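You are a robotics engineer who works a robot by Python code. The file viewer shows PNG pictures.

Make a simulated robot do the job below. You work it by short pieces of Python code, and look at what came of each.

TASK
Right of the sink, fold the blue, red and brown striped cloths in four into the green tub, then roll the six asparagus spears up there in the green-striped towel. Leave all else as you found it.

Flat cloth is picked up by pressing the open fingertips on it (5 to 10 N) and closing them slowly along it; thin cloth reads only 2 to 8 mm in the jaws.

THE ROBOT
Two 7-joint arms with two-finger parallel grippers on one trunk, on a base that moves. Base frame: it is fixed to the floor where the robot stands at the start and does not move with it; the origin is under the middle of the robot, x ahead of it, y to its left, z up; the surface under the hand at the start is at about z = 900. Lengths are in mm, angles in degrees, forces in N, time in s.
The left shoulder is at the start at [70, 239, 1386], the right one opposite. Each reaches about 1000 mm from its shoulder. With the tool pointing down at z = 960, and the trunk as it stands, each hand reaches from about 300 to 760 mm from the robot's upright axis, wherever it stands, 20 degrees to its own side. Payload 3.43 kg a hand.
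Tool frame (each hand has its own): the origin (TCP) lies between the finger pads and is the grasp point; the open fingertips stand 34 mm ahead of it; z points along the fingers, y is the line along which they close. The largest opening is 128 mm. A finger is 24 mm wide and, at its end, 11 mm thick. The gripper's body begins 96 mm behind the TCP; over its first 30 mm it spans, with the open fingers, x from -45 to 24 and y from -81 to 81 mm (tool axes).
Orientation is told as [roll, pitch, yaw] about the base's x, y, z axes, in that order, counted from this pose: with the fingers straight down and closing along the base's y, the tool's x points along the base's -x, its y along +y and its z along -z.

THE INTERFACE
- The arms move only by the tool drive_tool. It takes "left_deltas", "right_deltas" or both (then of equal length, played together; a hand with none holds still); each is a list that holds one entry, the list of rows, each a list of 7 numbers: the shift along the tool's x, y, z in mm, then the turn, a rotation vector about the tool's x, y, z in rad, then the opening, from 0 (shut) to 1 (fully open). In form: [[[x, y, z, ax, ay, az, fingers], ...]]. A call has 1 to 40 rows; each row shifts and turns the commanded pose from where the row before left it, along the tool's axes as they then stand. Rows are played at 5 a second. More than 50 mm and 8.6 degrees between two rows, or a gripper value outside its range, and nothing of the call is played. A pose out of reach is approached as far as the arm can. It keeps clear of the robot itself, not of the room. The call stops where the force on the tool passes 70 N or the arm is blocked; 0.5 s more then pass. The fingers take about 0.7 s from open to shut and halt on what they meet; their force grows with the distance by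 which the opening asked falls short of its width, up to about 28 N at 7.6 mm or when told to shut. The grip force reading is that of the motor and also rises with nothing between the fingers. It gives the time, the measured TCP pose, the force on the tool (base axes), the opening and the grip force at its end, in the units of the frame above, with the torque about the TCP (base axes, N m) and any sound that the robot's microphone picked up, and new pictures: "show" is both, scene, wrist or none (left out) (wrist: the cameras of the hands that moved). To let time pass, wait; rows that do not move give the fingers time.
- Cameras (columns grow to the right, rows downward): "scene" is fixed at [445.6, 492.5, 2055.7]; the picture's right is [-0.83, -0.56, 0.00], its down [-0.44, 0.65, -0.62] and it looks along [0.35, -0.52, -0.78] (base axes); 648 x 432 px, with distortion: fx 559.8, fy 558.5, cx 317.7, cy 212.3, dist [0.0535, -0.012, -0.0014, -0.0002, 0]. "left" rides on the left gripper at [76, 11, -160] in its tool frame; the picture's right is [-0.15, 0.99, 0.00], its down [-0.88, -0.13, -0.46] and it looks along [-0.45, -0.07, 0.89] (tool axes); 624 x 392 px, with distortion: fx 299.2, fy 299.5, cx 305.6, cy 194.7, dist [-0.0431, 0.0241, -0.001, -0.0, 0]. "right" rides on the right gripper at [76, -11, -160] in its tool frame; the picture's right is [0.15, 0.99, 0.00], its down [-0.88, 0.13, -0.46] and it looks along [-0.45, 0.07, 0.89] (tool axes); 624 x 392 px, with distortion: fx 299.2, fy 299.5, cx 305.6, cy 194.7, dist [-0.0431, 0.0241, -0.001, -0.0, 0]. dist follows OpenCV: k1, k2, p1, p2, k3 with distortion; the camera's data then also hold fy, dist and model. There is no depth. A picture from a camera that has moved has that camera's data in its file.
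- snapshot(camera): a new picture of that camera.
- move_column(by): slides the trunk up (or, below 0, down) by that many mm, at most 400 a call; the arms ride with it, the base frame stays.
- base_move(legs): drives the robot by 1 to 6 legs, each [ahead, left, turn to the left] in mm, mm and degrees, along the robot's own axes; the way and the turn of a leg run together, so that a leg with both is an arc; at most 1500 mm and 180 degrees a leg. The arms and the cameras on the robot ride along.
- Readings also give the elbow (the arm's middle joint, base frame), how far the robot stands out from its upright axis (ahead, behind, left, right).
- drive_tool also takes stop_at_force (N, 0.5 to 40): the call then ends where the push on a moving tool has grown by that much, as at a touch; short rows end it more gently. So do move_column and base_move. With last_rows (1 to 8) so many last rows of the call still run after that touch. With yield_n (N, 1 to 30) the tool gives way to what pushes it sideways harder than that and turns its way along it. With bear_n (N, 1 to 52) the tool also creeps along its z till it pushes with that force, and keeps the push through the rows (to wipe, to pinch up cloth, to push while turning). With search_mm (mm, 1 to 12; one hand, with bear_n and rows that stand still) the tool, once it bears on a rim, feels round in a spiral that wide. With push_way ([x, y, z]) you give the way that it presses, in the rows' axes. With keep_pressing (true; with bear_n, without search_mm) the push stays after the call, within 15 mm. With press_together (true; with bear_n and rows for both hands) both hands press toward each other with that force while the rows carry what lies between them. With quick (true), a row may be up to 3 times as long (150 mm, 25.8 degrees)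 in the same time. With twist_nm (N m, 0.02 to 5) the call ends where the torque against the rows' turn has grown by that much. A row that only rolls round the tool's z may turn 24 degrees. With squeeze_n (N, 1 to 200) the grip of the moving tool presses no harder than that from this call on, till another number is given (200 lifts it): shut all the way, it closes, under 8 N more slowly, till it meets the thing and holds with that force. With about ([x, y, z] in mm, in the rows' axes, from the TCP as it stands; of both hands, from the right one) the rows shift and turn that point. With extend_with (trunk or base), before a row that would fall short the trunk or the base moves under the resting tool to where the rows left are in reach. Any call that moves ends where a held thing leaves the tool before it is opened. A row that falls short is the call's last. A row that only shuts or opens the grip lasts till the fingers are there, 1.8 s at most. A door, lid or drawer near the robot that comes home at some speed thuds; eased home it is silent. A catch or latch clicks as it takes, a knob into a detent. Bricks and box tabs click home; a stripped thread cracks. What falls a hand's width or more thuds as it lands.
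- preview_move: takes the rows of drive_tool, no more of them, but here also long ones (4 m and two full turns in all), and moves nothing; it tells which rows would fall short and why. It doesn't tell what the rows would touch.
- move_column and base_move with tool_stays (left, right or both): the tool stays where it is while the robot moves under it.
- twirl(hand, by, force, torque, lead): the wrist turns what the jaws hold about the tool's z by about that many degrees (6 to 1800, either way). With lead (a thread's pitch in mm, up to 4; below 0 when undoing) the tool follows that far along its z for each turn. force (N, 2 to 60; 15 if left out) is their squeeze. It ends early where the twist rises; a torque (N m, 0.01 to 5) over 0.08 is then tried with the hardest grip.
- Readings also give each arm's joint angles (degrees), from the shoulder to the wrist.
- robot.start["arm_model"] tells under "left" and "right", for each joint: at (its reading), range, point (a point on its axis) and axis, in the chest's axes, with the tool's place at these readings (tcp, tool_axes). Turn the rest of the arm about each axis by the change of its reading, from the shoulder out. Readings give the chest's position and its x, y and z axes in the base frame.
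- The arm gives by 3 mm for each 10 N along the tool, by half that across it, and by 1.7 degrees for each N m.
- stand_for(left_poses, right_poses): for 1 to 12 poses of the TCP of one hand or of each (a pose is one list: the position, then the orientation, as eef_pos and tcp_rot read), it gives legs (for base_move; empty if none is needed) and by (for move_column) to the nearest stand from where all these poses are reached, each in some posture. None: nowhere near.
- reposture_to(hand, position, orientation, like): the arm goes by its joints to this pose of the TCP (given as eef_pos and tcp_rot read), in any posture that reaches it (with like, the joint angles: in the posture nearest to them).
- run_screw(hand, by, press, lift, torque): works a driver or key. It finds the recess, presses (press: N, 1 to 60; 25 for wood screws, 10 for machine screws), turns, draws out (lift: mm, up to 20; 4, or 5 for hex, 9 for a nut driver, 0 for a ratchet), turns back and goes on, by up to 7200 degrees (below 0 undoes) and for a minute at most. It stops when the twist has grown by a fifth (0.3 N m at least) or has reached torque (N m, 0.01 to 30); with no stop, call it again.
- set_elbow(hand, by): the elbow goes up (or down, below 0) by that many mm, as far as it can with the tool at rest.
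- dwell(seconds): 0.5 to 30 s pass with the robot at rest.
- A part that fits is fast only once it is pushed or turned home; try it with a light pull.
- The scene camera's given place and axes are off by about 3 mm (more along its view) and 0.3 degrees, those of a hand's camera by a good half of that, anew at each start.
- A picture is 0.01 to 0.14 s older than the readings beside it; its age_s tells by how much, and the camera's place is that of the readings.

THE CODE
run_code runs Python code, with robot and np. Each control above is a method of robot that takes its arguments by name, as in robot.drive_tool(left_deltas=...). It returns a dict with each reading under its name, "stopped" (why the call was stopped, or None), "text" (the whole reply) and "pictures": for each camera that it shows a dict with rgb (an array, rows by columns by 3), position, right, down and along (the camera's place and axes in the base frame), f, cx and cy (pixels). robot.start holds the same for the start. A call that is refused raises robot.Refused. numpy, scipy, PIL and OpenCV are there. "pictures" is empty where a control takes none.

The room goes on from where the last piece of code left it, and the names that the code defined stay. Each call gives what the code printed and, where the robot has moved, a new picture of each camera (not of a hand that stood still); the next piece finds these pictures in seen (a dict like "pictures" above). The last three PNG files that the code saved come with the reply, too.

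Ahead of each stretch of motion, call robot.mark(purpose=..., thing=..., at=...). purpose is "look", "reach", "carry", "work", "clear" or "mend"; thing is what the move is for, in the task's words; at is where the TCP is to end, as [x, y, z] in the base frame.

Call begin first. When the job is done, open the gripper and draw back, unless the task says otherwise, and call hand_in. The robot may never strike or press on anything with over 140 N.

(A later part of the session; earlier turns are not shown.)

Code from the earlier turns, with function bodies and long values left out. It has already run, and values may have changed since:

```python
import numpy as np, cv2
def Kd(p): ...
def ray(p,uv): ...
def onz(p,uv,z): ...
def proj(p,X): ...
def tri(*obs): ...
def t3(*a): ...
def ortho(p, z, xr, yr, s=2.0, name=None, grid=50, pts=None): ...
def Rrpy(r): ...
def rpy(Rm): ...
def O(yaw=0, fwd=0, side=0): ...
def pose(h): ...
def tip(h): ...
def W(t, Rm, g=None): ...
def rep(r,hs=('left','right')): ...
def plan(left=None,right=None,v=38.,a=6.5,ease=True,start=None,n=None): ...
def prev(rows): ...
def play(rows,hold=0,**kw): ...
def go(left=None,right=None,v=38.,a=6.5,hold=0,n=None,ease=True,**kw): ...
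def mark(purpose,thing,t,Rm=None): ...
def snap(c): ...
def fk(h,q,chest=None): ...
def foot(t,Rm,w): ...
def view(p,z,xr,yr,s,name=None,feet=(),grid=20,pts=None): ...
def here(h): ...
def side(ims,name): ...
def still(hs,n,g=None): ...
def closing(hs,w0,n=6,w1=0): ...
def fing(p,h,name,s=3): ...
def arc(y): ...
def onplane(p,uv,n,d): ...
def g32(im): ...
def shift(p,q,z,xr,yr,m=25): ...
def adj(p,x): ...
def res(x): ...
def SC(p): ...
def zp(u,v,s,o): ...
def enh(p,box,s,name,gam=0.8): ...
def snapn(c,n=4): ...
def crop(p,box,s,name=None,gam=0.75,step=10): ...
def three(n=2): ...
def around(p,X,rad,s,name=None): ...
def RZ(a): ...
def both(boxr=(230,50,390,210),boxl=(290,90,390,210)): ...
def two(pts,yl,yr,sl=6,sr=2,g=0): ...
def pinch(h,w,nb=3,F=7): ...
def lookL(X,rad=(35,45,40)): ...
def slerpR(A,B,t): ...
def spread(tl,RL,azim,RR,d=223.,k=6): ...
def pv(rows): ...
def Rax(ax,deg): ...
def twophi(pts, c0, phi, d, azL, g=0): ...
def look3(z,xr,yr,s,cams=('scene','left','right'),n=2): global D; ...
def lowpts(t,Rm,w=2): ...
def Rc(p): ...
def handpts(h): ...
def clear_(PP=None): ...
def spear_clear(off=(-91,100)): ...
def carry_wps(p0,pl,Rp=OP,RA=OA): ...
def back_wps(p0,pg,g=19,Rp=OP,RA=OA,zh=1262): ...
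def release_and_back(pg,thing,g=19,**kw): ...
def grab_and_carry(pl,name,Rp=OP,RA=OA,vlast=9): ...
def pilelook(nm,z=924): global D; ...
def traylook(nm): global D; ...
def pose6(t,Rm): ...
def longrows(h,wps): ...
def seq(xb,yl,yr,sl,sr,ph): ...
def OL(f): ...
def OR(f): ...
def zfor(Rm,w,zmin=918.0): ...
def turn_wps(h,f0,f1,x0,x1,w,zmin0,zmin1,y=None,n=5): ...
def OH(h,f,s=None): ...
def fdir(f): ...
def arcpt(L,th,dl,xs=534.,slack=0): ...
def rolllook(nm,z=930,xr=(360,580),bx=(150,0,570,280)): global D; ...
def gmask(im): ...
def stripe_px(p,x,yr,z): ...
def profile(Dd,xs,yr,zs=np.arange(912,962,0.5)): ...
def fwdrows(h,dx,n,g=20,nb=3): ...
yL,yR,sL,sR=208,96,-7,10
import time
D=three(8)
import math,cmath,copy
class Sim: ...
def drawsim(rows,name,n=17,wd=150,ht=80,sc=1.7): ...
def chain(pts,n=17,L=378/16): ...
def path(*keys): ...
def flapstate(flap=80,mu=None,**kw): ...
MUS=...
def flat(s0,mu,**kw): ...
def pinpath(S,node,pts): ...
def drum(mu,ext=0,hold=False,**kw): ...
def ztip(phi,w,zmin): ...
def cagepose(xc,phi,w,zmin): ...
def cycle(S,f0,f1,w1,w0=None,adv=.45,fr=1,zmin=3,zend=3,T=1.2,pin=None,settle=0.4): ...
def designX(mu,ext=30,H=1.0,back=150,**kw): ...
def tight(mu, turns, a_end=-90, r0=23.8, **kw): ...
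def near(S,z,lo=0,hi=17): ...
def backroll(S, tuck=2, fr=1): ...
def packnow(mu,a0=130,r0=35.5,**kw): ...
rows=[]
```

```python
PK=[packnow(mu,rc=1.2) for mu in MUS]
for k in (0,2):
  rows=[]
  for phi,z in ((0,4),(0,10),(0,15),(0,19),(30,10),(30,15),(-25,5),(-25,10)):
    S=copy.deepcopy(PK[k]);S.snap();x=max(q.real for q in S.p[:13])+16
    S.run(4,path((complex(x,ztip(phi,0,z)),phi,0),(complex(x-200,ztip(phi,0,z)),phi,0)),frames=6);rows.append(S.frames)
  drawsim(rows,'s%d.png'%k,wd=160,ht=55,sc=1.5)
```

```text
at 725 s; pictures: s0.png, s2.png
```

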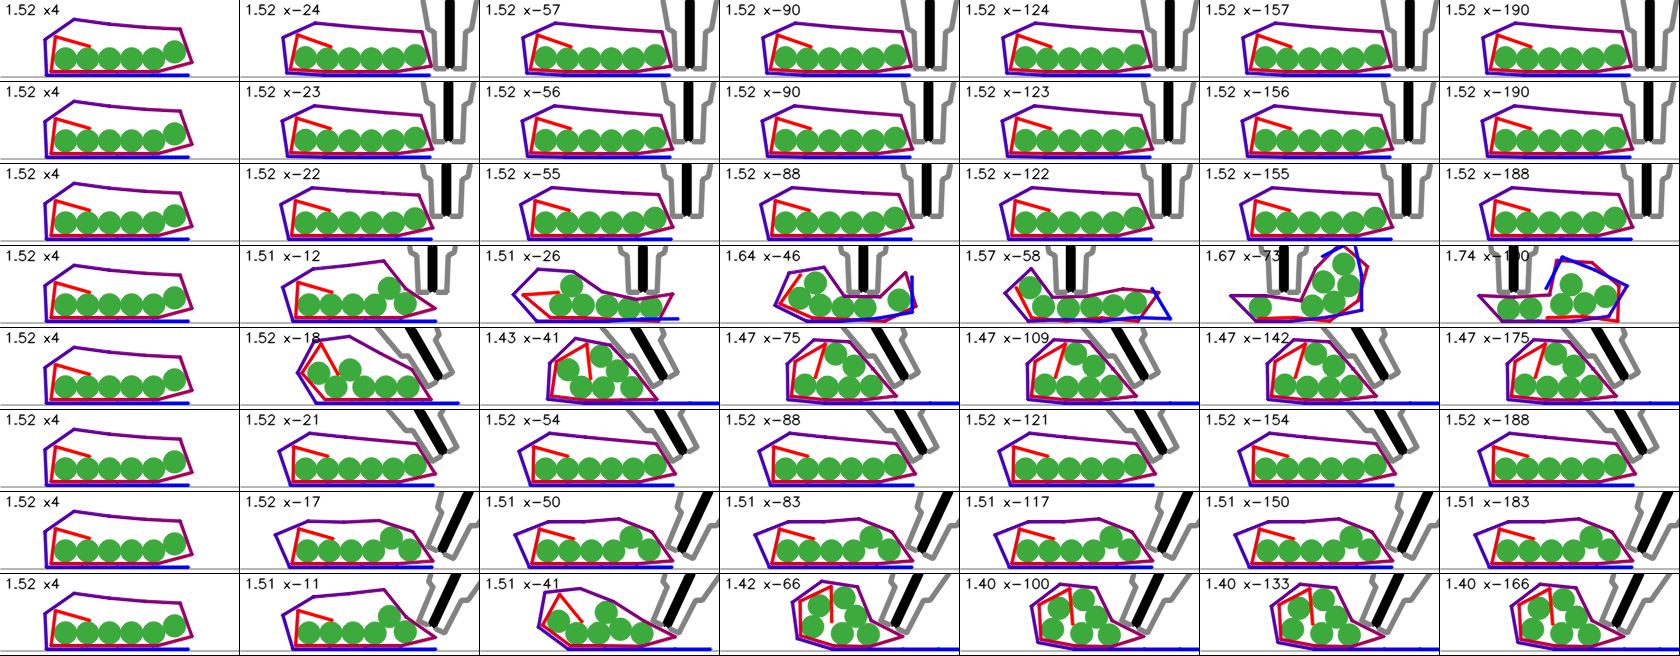

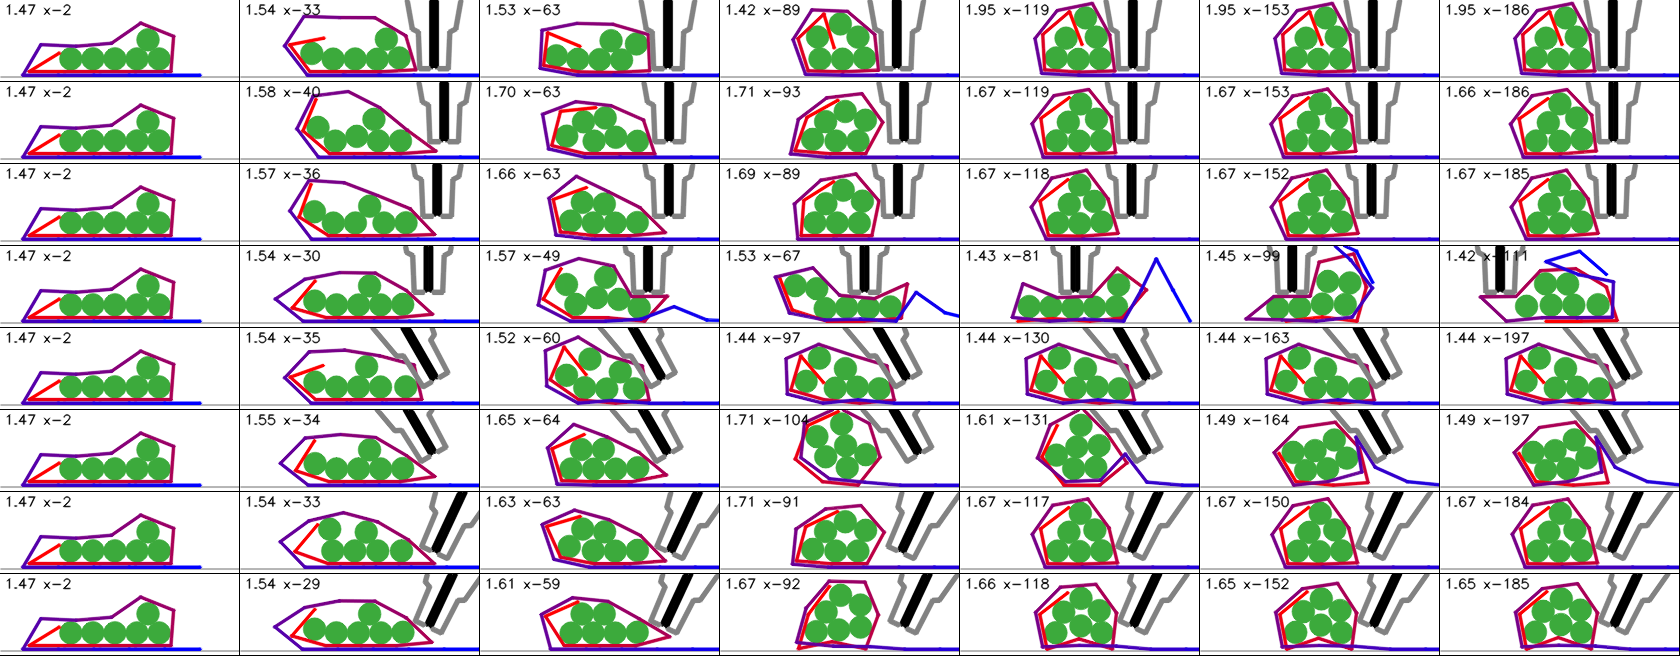

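```python
def front_x(S): return max(z.real for z in S.p[:S.n] if z.imag>3.0 or False)
def rear_x(S): return min(z.real for z in S.p[:S.n])
def snug(S,d,z=5,phi=0,fr=3,zend=None):
    x=front_x(S)+3;zend=zend or z
    off=-cmath.exp(1j*math.radians(phi))*64
    S.run(d/45,path((complex(x,z)+off,phi,128),(complex(x-d,zend)+off,phi,128)),frames=fr);return S
MUS2=MUS+[dict(dd=.4,dc=.6,cc=.6,g=.45,back=.4,rr=.15),dict(dd=.3,dc=.3,cc=.3,g=.7,back=.3,rr=.1)]
PK=[packnow(mu,rc=1.2) for mu in MUS2]
rows=[]
for k in range(6):
  for z,ze in ((5,5),(5,22)):
    S=copy.deepcopy(PK[k]);S.snap();x=rear_x(S)-3
    S.run(2,path((complex(x+64,3),0,128),(complex(x+64+90,3),0,128)),frames=1)
    if ze>z: snug(S,35,5,zend=30,fr=1);S.run(.3,frames=0);snug(S,120,5,fr=3)
    else: snug(S,150,z,fr=4)
    S.run(1);rows.append(S.frames)
drawsim(rows,'s1.png',wd=160,ht=55,sc=1.4)
```

```text
at 725 s; pictures: s1.png
```

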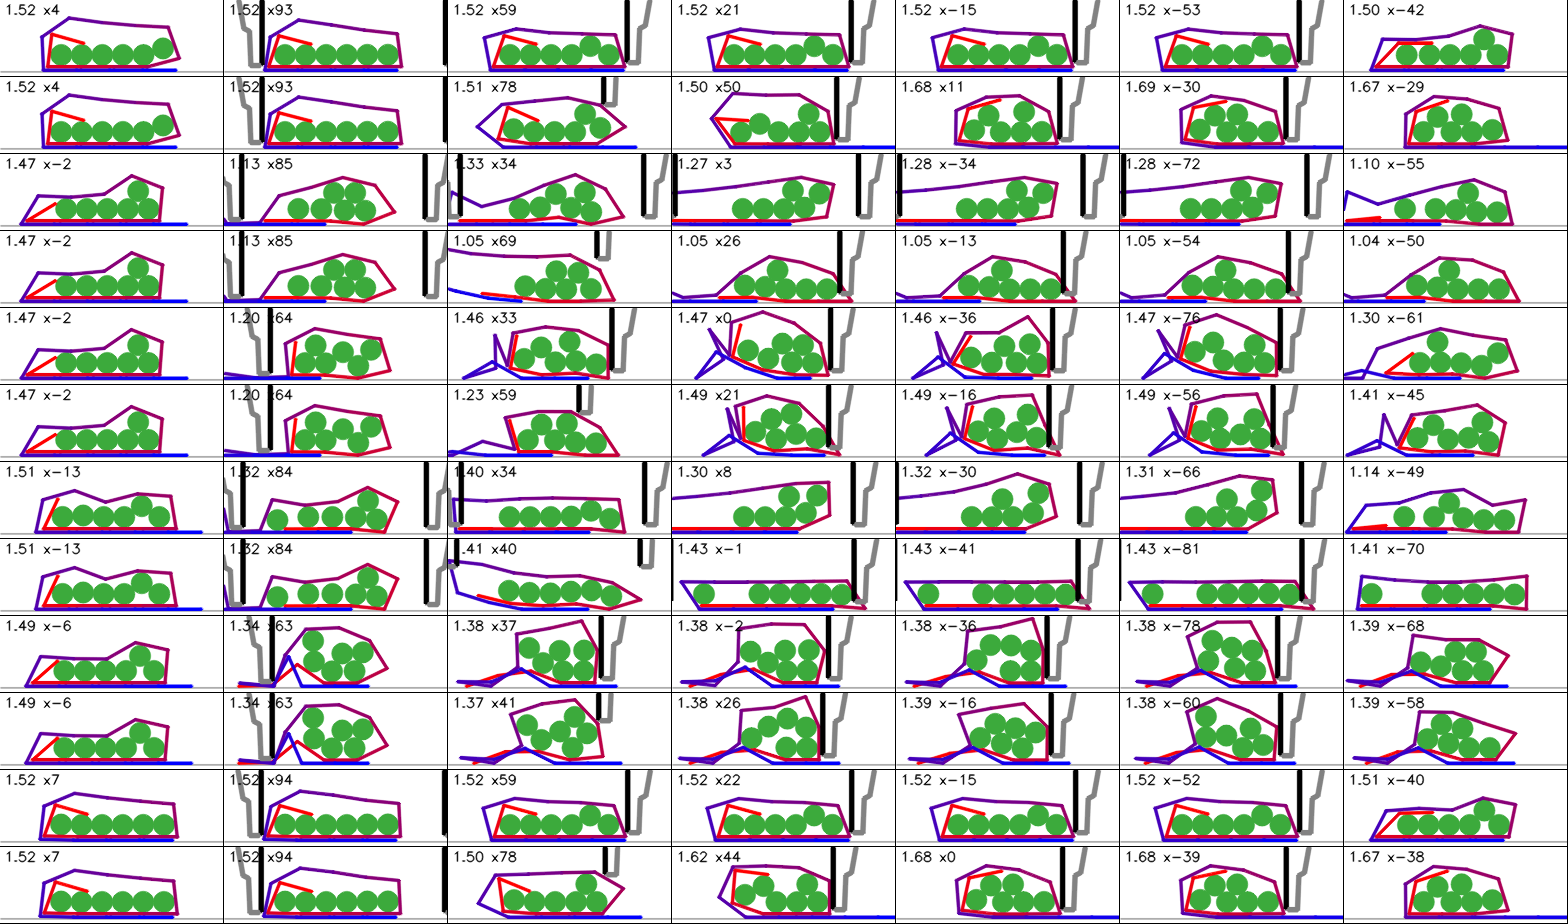

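```python
def settled(mu,tn):
    S=tight(mu,tn,r0=26,rc=1.2);S.run(1.2,frames=0);return S
TB=[settled(mu,1.6) for mu in MUS2]
def rstroke(S,pts,phi=0,w=128,fr=3,T=None):
    # rear pad's tip edge follows pts (relative to the bundle's rear)
    x=rear_x(S);off=cmath.exp(1j*math.radians(phi))*w/2
    K=[(complex(x+a,b)+off,phi,w) for a,b in pts]
    S.run(T or 2.0,path(*K),frames=fr);return S
for nm,pts,phi in (('s0',[(-3,8),(12,22),(32,33),(57,40),(85,41),(110,40)],0),('s1',[(-3,26),(25,29),(50,32),(75,34),(100,35),(125,35)],0)):
  rows=[]
  for k in range(6):
    S=copy.deepcopy(TB[k]);S.snap();rstroke(S,pts,phi,fr=6);S.run(1);rows.append(S.frames)
  drawsim(rows,nm+'.png',wd=140,ht=65,sc=1.4)
```

```text
at 725 s; pictures: s0.png, s1.png
```

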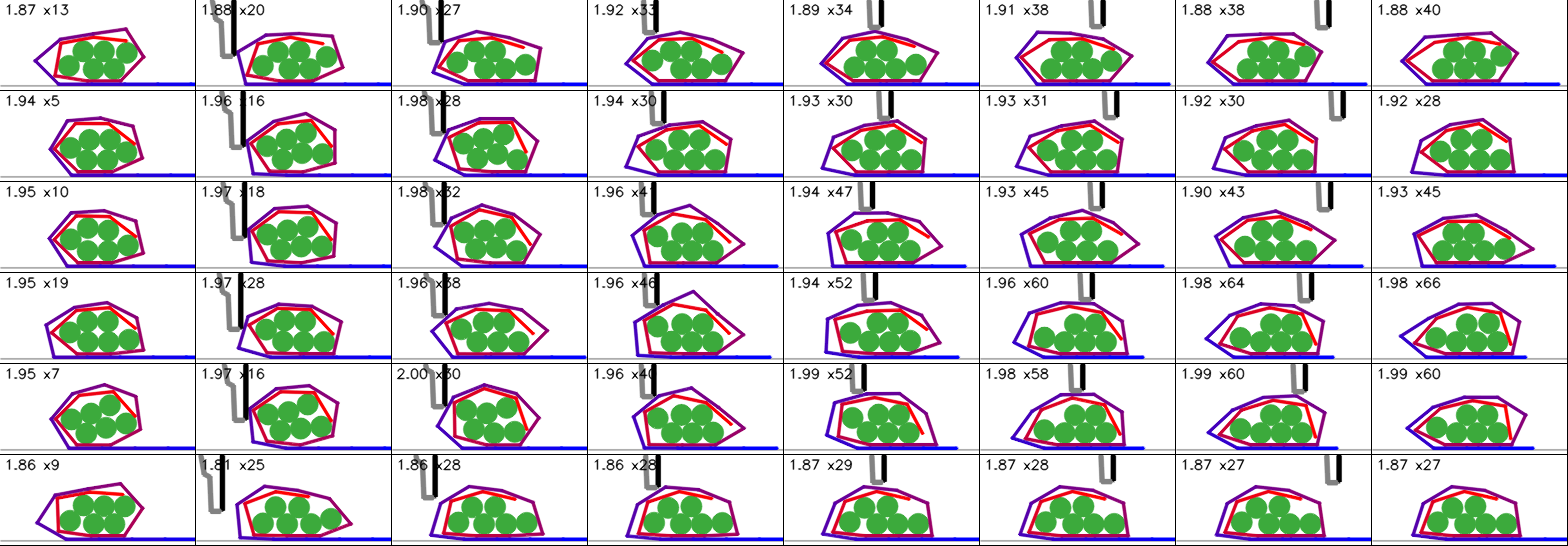

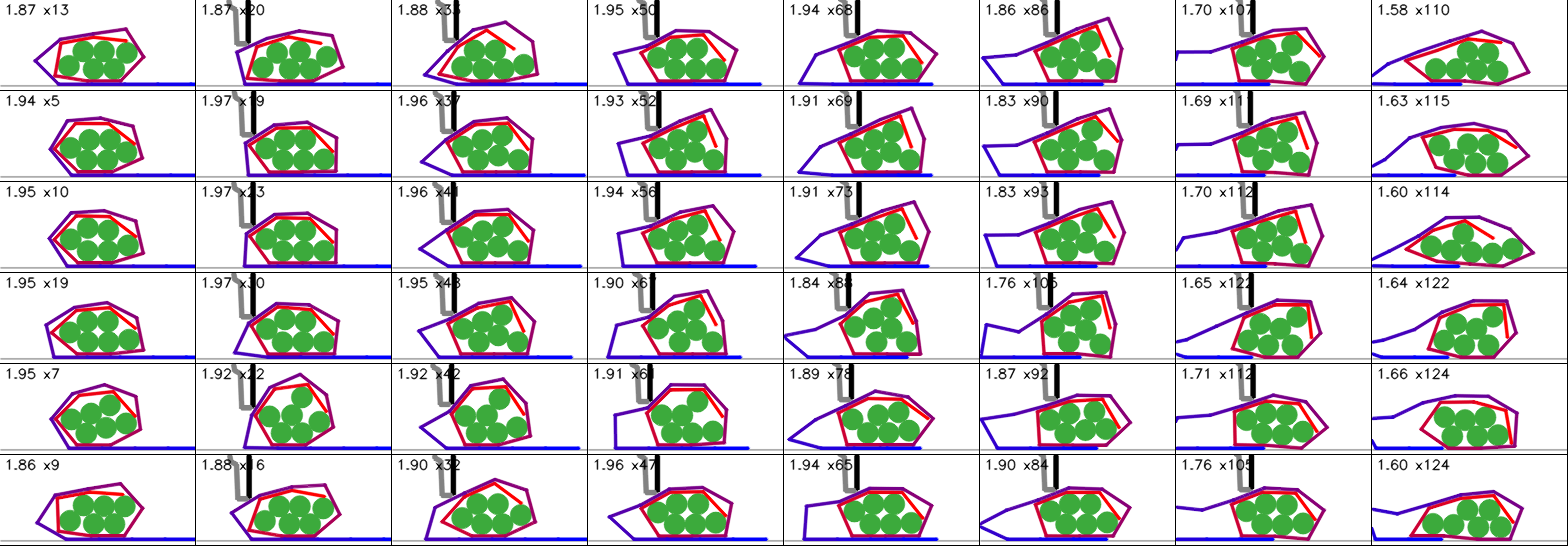

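```python
def cturn(S,f0,f1,w1,zmin=6,lift=0,adv=.45,fr=1):
    lo,hi=rear_x(S),front_x(S);xs=(lo+hi)/2;w0=hi-lo+8;cz=24
    def pose_(x,f,w,dz=0):
        z=ztip(f,w,zmin)+dz;d=max(0,(cz+dz-z))/math.cos(math.radians(f))
        return (complex(x+d*math.sin(math.radians(f)),z),f,w)
    a=(complex(xs,zmin),0,w0);S.run(.3,path((a[0]+45j,0,w0),a),frames=0)
    m=pose_(xs,0,(w0+w1)/2-4);b=pose_(xs,f0,w1);S.run(1,path(a,m,b),frames=fr)
    K=[pose_(xs+adv*(f0-f),f,w1,lift*math.sin(math.pi*k/6)) for k,f in enumerate(np.linspace(f0,f1,7))]
    S.run(1.2,path(*K),frames=fr);c=K[-1];a_=cmath.exp(1j*math.radians(f1))
    S.run(.8,path(c,(c[0]+4j+a_*0,f1*.7,w1+22),(c[0]+25j+8,f1*.4,w1+36),(c[0]+55j+15,0,w1+36)),frames=0);S.run(.5,frames=fr);return S
for nm,args in (('s0',(10,-35,56)),('s1',(15,-35,48))):
  rows=[]
  for k in range(6):
    S=copy.deepcopy(TB[k]);S.snap()
    for c in range(3): cturn(S,*args)
    rows.append(S.frames)
  drawsim(rows,nm+'.png',wd=125,ht=75,sc=1.4)
```

```text
at 725 s; pictures: s0.png, s1.png
```

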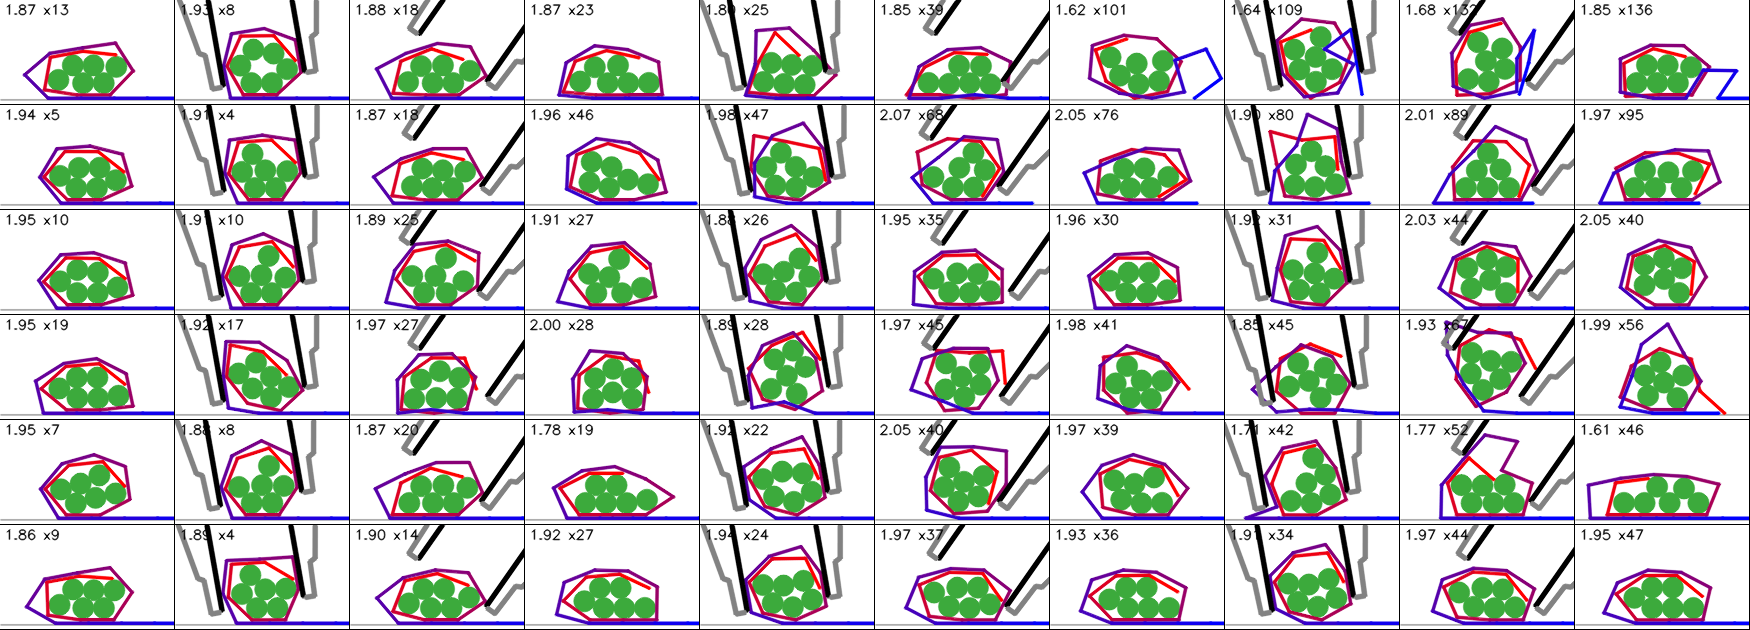

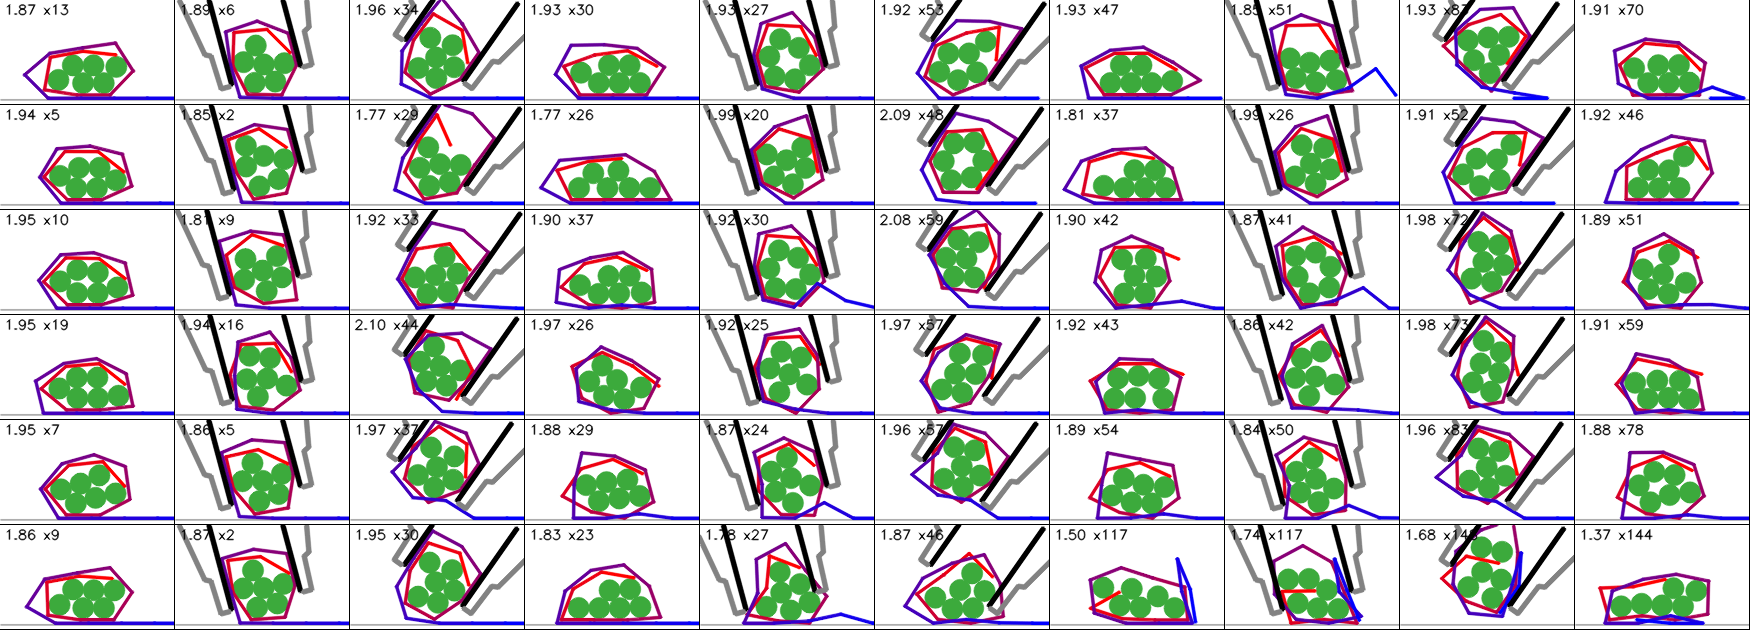

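```python
def packv(mu,a0,flange=False,r0=35.5):
    A=np.radians(np.linspace(a0,a0+720,600));r=r0+4.0*(A-A[0])/(2*np.pi);cz=r0+(10 if flange else 7)
    pts=[complex(rr*math.cos(a),cz+rr*math.sin(a)) for a,rr in zip(A,r)]
    nd=chain(pts)
    if flange:
        e=(nd[14]-nd[15]);nd[16]=nd[15]+e*cmath.exp(0.14j)
        dz=min(z.imag for z in nd)-1.3
    else: dz=min(z.imag for z in nd)-1.3
    ds=[complex(0,cz)+23.5*cmath.exp(1j*(-math.pi/2+(k-2.5)*.66)) for k in range(6)]
    S=Sim([z-1j*dz for z in nd],[z-1j*dz for z in ds],mu,rc=1.2);S.run(1.5,frames=0);return S
t=time.time()
VS=[[packv(mu,a0,fl) for a0,fl in ((130,False),(85,False),(125,True))] for mu in MUS2]
def fpad(S,pts,phi,fr=1,x=None,v=45):
    x=front_x(S)+2 if x is None else x;off=-cmath.exp(1j*math.radians(phi))*64;dz=11*abs(math.sin(math.radians(phi)))
    K=[(complex(x+a,b+dz)+off,phi,128) for a,b in pts];Ln=sum(abs(K[i+1][0]-K[i][0]) for i in range(len(K)-1))
    S.run(Ln/v,path(*K),frames=fr);return S
rows=[]
for k in range(6):
    fr=[]
    for S0 in VS[k]:
        S=copy.deepcopy(S0);S.snap();x0=front_x(S)
        fpad(S,[(0,4),(-10,7),(-22,18),(-38,30)],-12);S.run(.4,frames=0)
        x1=front_x(S)+2;fpad(S,[(0,4),(x0-105-x1,4)],-12,fr=0);S.run(1);fr+=S.frames
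    rows.append(fr)
drawsim(rows,'s0.png',wd=140,ht=62,sc=1.45);print(time.time()-t)
```

```text
19.099501848220825
at 725 s; pictures: s0.png
```

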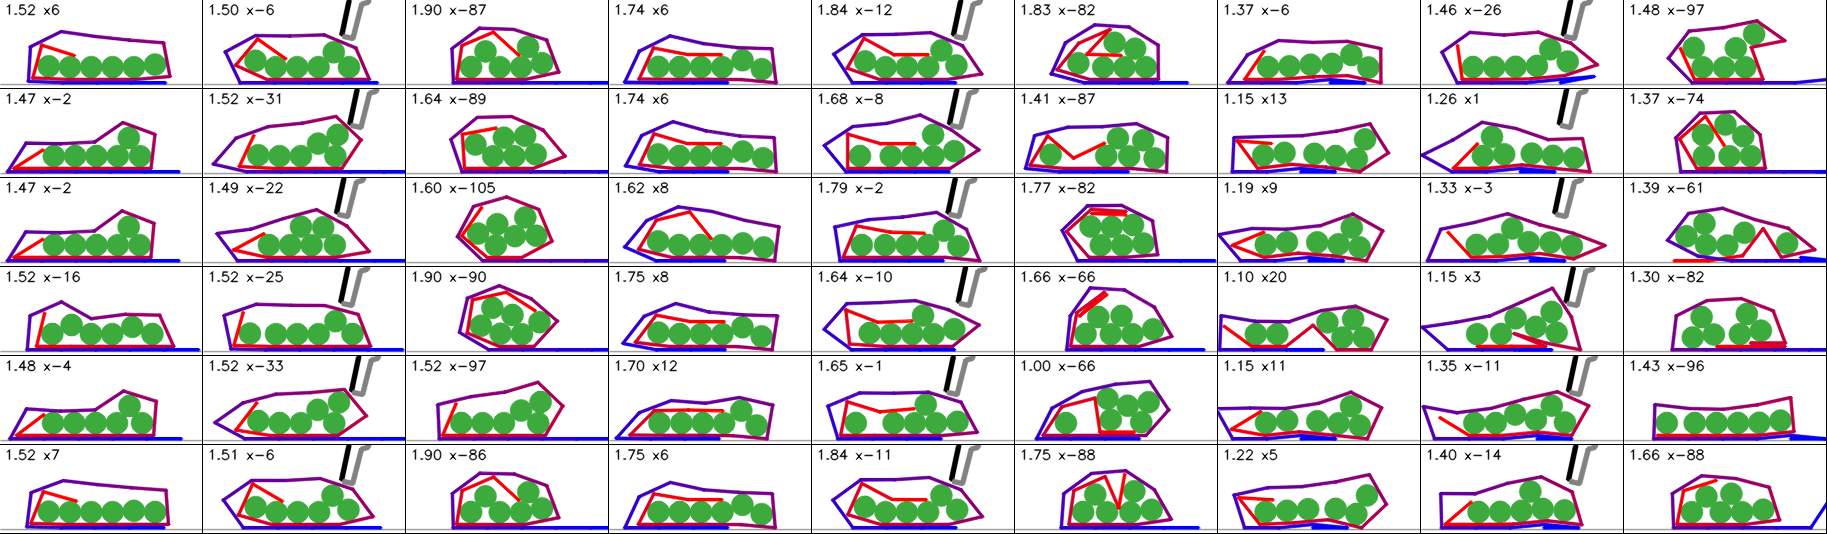

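```python
def topnode(S,x,lo=0):
    c=[i for i in range(lo,17) if S.p[i].imag>15]
    return min(c,key=lambda i:abs(S.p[i].real-x)-0.4*S.p[i].imag)
def stroke(S,ks,pts,v=60,fr=1,stop=None):
    ks=np.atleast_1d(ks).tolist();P=[S.p[ks[0]]]+[complex(*a) for a in pts];Ln=np.r_[0,np.cumsum([abs(b-a) for a,b in zip(P,P[1:])])]
    offs={k:S.p[k]-S.p[ks[0]] for k in ks};X=[z.real for z in P];Z=[z.imag for z in P]
    def pin(u):
        z=complex(np.interp(u*Ln[-1],Ln,X),np.interp(u*Ln[-1],Ln,Z));return {k:z+o for k,o in offs.items()}
    S.run(Ln[-1]/v,pin=pin,frames=fr,stop=stop);return S
t=time.time();VB=[]
for vi in range(3):
  rows=[];vb=[]
  for k in range(6):
    S=copy.deepcopy(VS[k][vi]);S.snap();x0=front_x(S);n_=topnode(S,x0-18,4)
    stroke(S,n_,[(x0+10,20),(x0+40,16),(x0+110,16)])
    stroke(S,n_,[(x0+100,34),(x0+60,40),(x0-40,34)])
    stroke(S,n_,[(x0-110,28)]);S.run(.6);vb.append(S);rows.append(S.frames)
  VB.append(vb);drawsim(rows,'s%d.png'%vi,wd=190,ht=52,sc=1.45)
print(time.time()-t)
```

```text
16.776169776916504
at 725 s; pictures: s0.png, s1.png, s2.png
```

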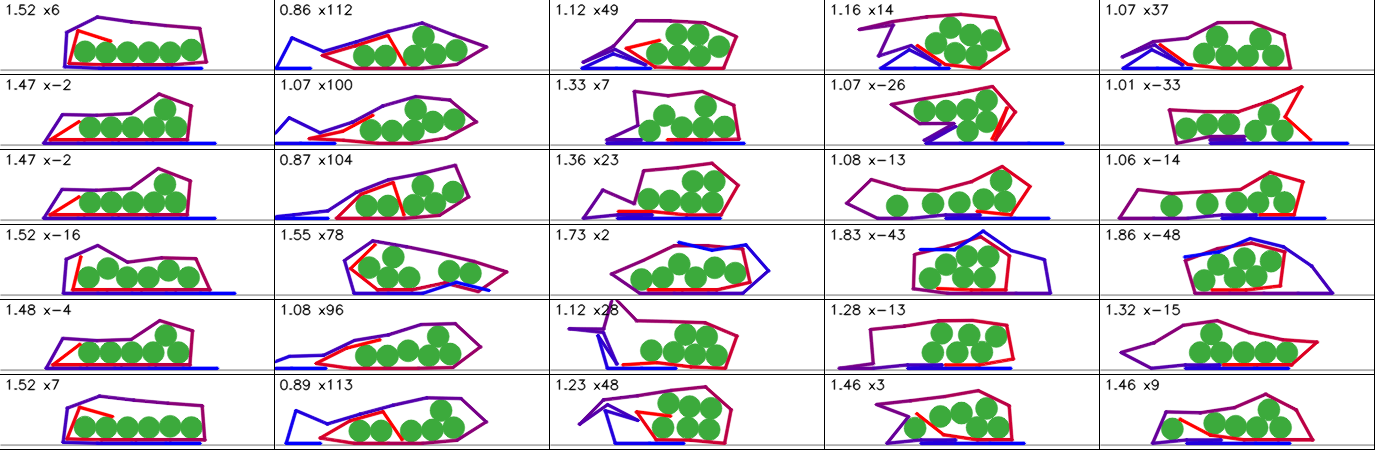

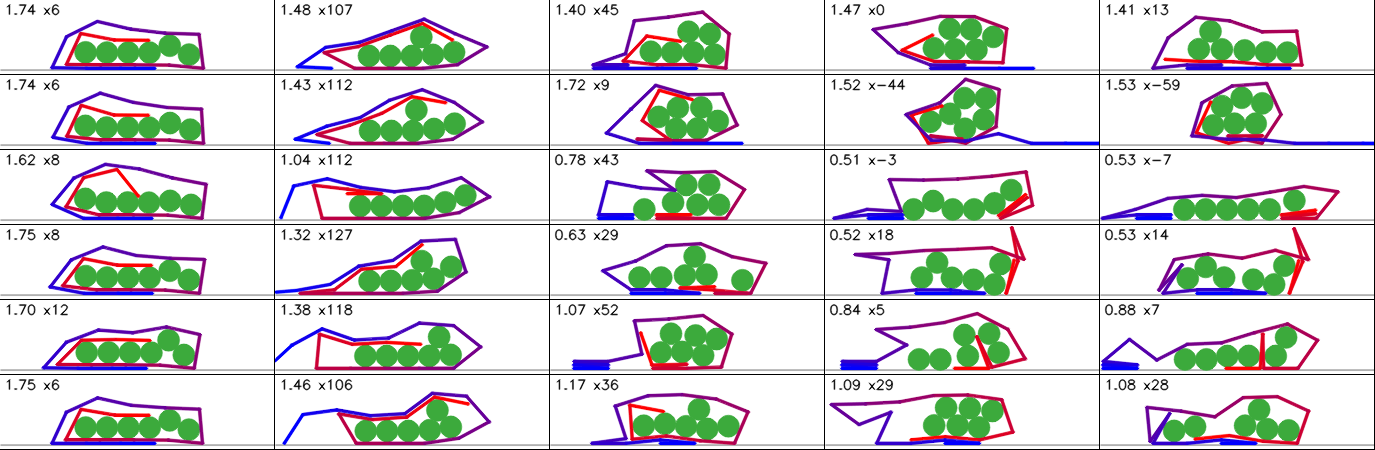

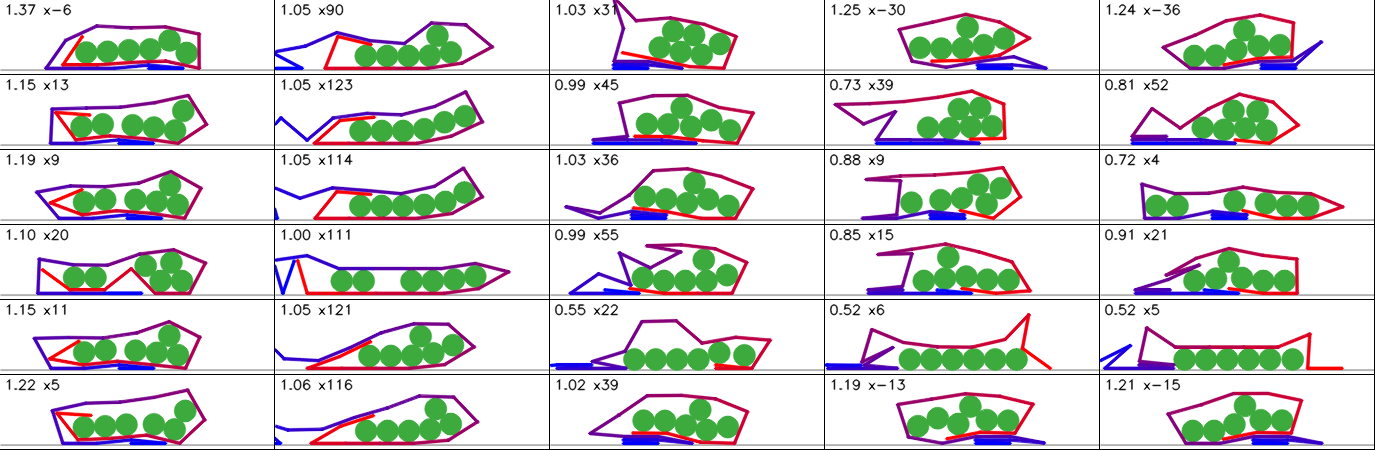

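```python
def score(S):
    pts=[z.real for z in S.p[:17] if z.imag>6];return max(pts)-rear_x(S)
t=time.time()
SC_={'A':[(0,3),(-10,6),(-22,17),(-38,29)],'B':[(0,3),(-14,8),(-30,18),(-55,24),(-80,27)],'C':[(0,3),(-8,10),(-16,22),(-26,34)],'none':None}
for phi,sc,zs in ((-12,'A',3),(0,'A',3),(-22,'A',3),(-12,'B',3),(-12,'C',3),(-12,'none',3),(-12,'A',8)):
    out=[]
    for vi in (0,2):
        for k in range(6):
            S=copy.deepcopy(VS[k][vi]);x0=front_x(S);r0=rear_x(S)
            if SC_[sc]: fpad(S,SC_[sc],phi,fr=0,v=60);S.run(.3,frames=0)
            x1=front_x(S)+2;fpad(S,[(0,zs),(x0-100-x1,zs)],phi,fr=0,v=60);S.run(.6,frames=0)
            out.append('%3d/%.2f/%3d'%(score(S),S.turns(),rear_x(S)-r0))
    print(phi,sc,zs,' '.join(out[:6]),'|',' '.join(out[6:]))
print(time.time()-t)
```

```text
-12 A 3  97/1.52/-97  66/1.62/-68  51/1.67/-55  64/1.60/-69  89/1.51/-71  72/1.99/-74 |  72/1.53/-66 111/1.46/-72  74/1.30/-42  75/1.26/-60  90/1.44/-90 109/1.49/-57
0 A 3  73/1.68/-75  68/1.54/-72  64/1.85/-55  76/1.41/-73  70/1.53/-73  75/1.70/-74 |  89/1.52/-77  89/1.48/-80 123/1.34/-80 132/1.29/-119  75/1.41/-56 125/1.40/-68
-22 A 3  97/1.51/-96  73/1.66/-71  60/1.75/-64  74/1.92/-50  71/1.66/-72  73/1.99/-72 | 100/1.41/-88  73/1.66/-57 129/1.38/-61  78/1.40/-57 111/1.42/-99 105/1.48/-55
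-12 B 3  70/1.54/-68  73/1.68/-47  66/1.60/-71  75/1.51/-72  73/1.52/-73  89/1.50/-76 |  86/1.47/-76 138/1.37/-74 161/1.42/-80 114/1.38/-38  84/1.51/-71 135/1.49/-86
-12 C 3  97/1.52/-97  97/1.51/-94  58/1.51/-56  67/1.46/-41  64/1.37/-67  97/1.52/-97 |  89/1.44/-77  71/1.46/-65 118/1.49/-45  72/1.30/-74  82/1.38/-84 108/1.34/-87
-12 none 3  99/1.52/-97  58/1.42/-65  74/1.73/-76  74/1.41/-74  65/1.43/-71  97/1.52/-97 |  98/1.42/-89 110/1.32/-87 107/1.62/-57  81/1.37/-83  99/1.52/-63  90/1.44/-89
-12 A 8  96/1.52/-94  64/1.63/-65  65/1.79/-62  77/1.47/-76  76/1.53/-71  65/1.33/-63 |  90/1.47/-82  94/1.42/-73 135/1.38/-60  54/1.30/-41  79/1.53/-64 110/1.48/-99
46.98958897590637
at 725 s; pictures: none, as the robot has not moved
```

```python
PH=-12;cph,sph=math.cos(math.radians(PH)),math.sin(math.radians(PH))
def fp(h,xpad,zlow,g=128,f=PH,y=None):
    # waypoint from the far (front) pad's tip edge x and the height of the lowest finger corner
    Rm=OH(h,f);return W((xpad-g/2*math.cos(math.radians(f)),y or (yL if h=='left' else yR),zfor(Rm,g,zlow)),Rm,g)
X0={'left':559,'right':554}
wp={h:[fp(h,X0[h]+7,952),fp(h,X0[h]+6,930),fp(h,X0[h]+3,919.3)] for h in X0}
rows=plan(wp['left'],wp['right'],v=[10,14,8],a=4)
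print(pv(rows),clear_())
mark('mend','green-striped towel roll',wp['left'][-1][0],wp['left'][-1][1])
r=play(rows)
rolllook('p',z=930,xr=(340,620),bx=(100,0,600,300))
side([crop(D['left'],(100,0,600,300),1.8,step=50,gam=0.8),crop(D['right'],(100,0,600,300),1.8,step=50,gam=0.8)],'q1.png')
```

```text
n=8 every row is in reach {}
t 727.3 stopped: None
  left tip [499.4 207.9 936.8] rpy [-11.9, -7.0, -89.9] F [0.3, -0.2, 0.2] w 127.9 gf 0.0 q [70, 42, -102, 100, 84, -68, -32] elb [387.0, 502.0, 1337.0]
  right tip [493.9  95.9 937.2] rpy [-12.0, 10.1, -90.1] F [0.9, -0.4, 0.0] w 127.9 gf 0.0 q [80, 4, -119, 85, -82, 52, -14] elb [491.0, -238.0, 1372.0]
  | left joints allow a turn about the tool's z of: [140.0, -200.0]
  | right joints allow a turn about the tool's z of: [200.0, -150.0]
at 727 s; pictures: scene, right, left, pa.png, q1.png
```

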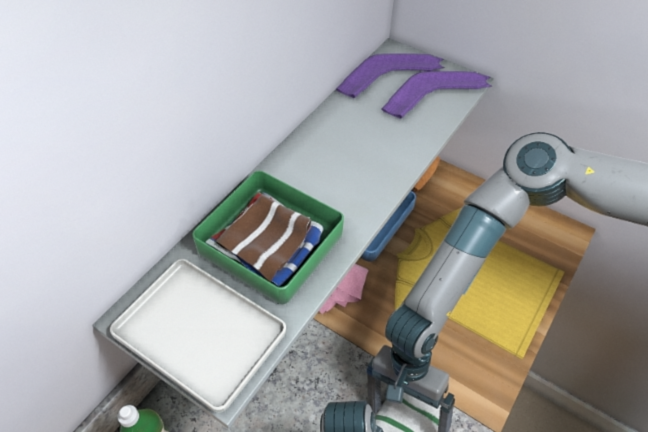

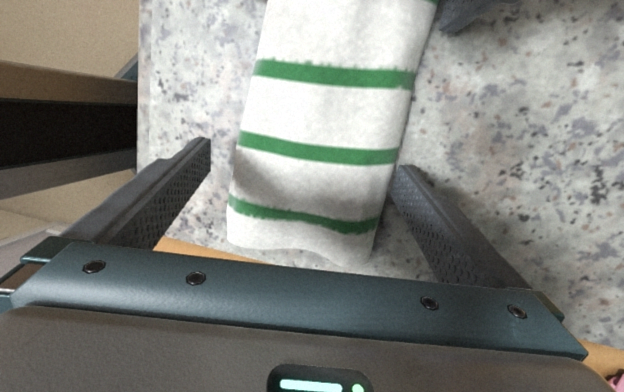

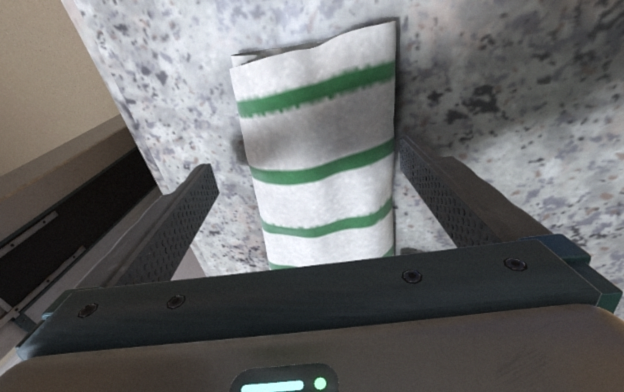

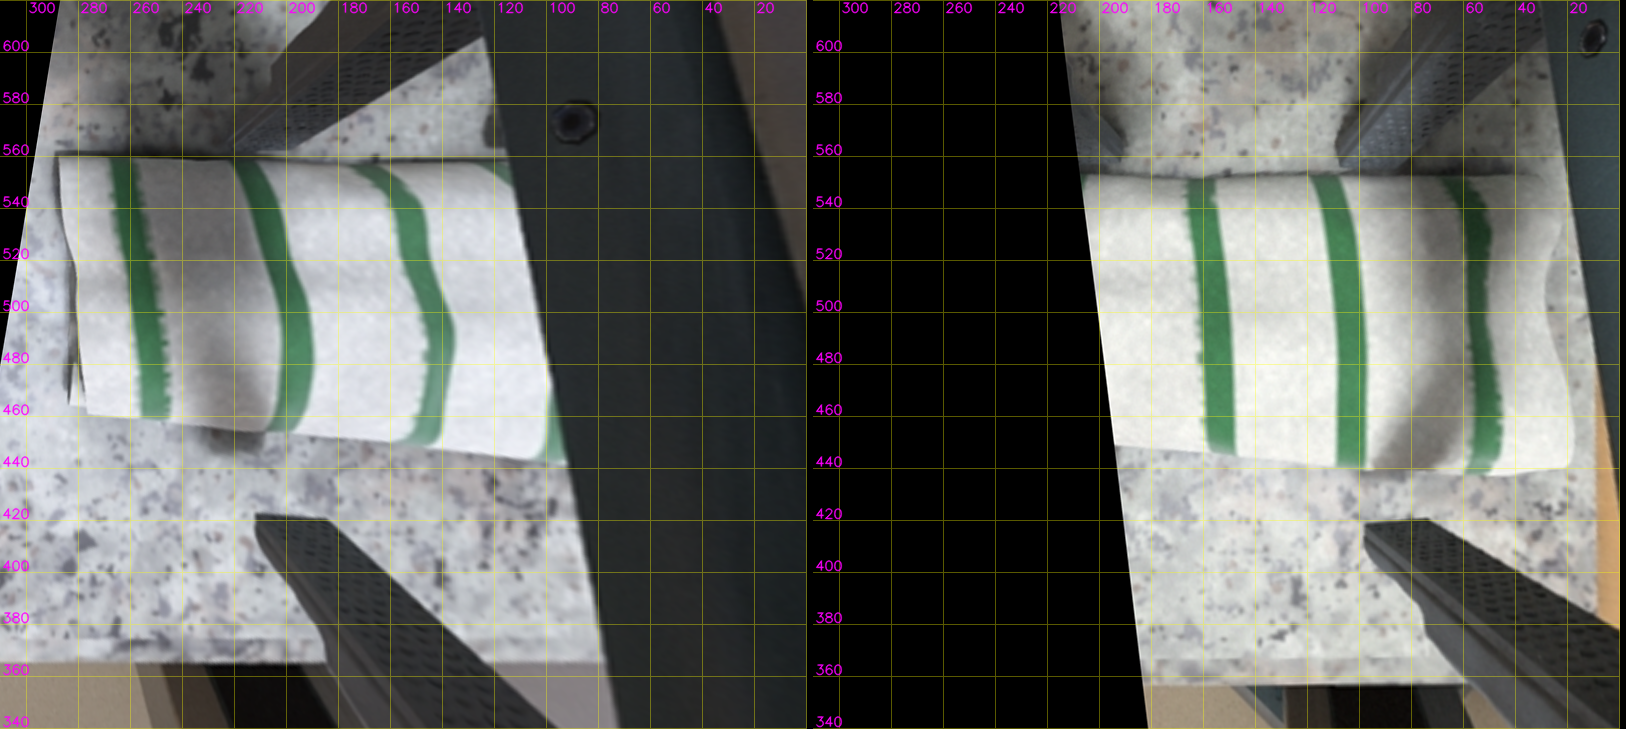

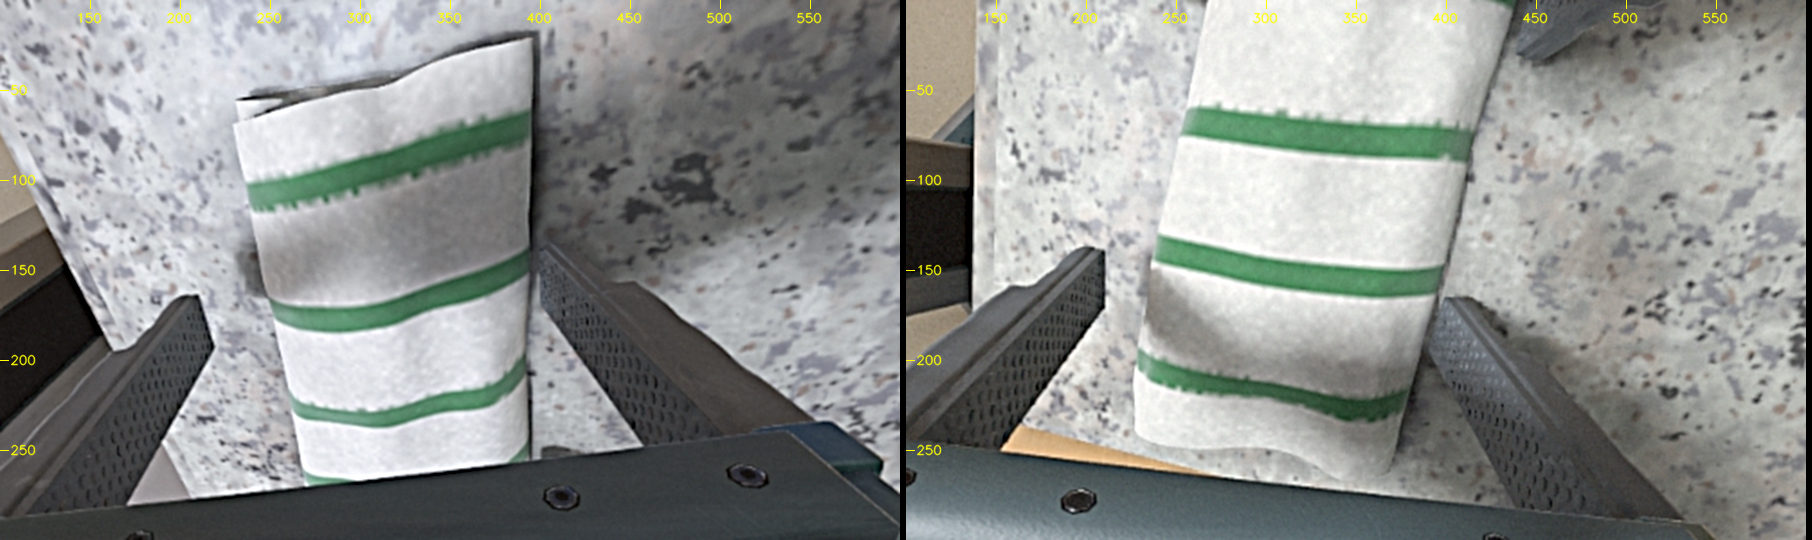

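```python
print(profile(D,range(448,560,6),(130,180)))
```

```text
[(460, 938.6, 152.8), (466, 939.6, 152.8), (472, 940.3, 153.0), (478, 941.7, 153.1), (484, 943.3, 153.5), (490, 944.0, 153.4), (496, 944.5, 153.8), (502, 943.4, 154.3), (508, 941.8, 154.9), (514, 939.9, 155.9), (520, 938.3, 156.7), (526, 937.6, 157.6), (532, 938.0, 158.5), (538, 938.1, 159.4), (544, 936.3, 160.6), (550, 929.6, 160.8)]
at 727 s; pictures: none, as the robot has not moved
```

```python
X0={'left':558,'right':554}
wp={h:[fp(h,X0[h]+a,916.5+b) for a,b in ((-2,3),(-11,6.5),(-22,16),(-38,27))] for h in X0}
rows=plan(wp['left'],wp['right'],v=7,a=4)
print(pv(rows),clear_())
mark('work','green-striped towel roll',wp['left'][-1][0],wp['left'][-1][1])
r=play(rows)
def lk(z=930,xr=(340,620)):
    global D
    D=three(4)
    side([view(D[c],z,xr,(0,310),2.6,grid=20) for c in('left','right')],'pa.png')
    side([crop(D['left'],(100,0,600,300),1.8,step=50,gam=0.8),crop(D['right'],(100,0,600,300),1.8,step=50,gam=0.8)],'q1.png')
lk()
```

```text
n=9 every row is in reach {}
t 729.6 stopped: None
  left tip [457.9 207.8 960.5] rpy [-11.9, -7.0, -89.9] F [0.6, -0.5, -0.7] w 127.9 gf 0.0 q [71, 45, -103, 110, 82, -68, -26] elb [374.0, 522.0, 1350.0]
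  right tip [453.7  95.5 960.6] rpy [-11.9, 10.1, -90.1] F [1.5, -0.3, -1.0] w 127.9 gf 0.1 q [84, 4, -121, 94, -85, 50, -5] elb [495.0, -242.0, 1398.0]
  | left joints allow a turn about the tool's z of: [140.0, -200.0]
  | right joints allow a turn about the tool's z of: [190.0, -160.0]
at 730 s; pictures: scene, right, left, pa.png, q1.png
```

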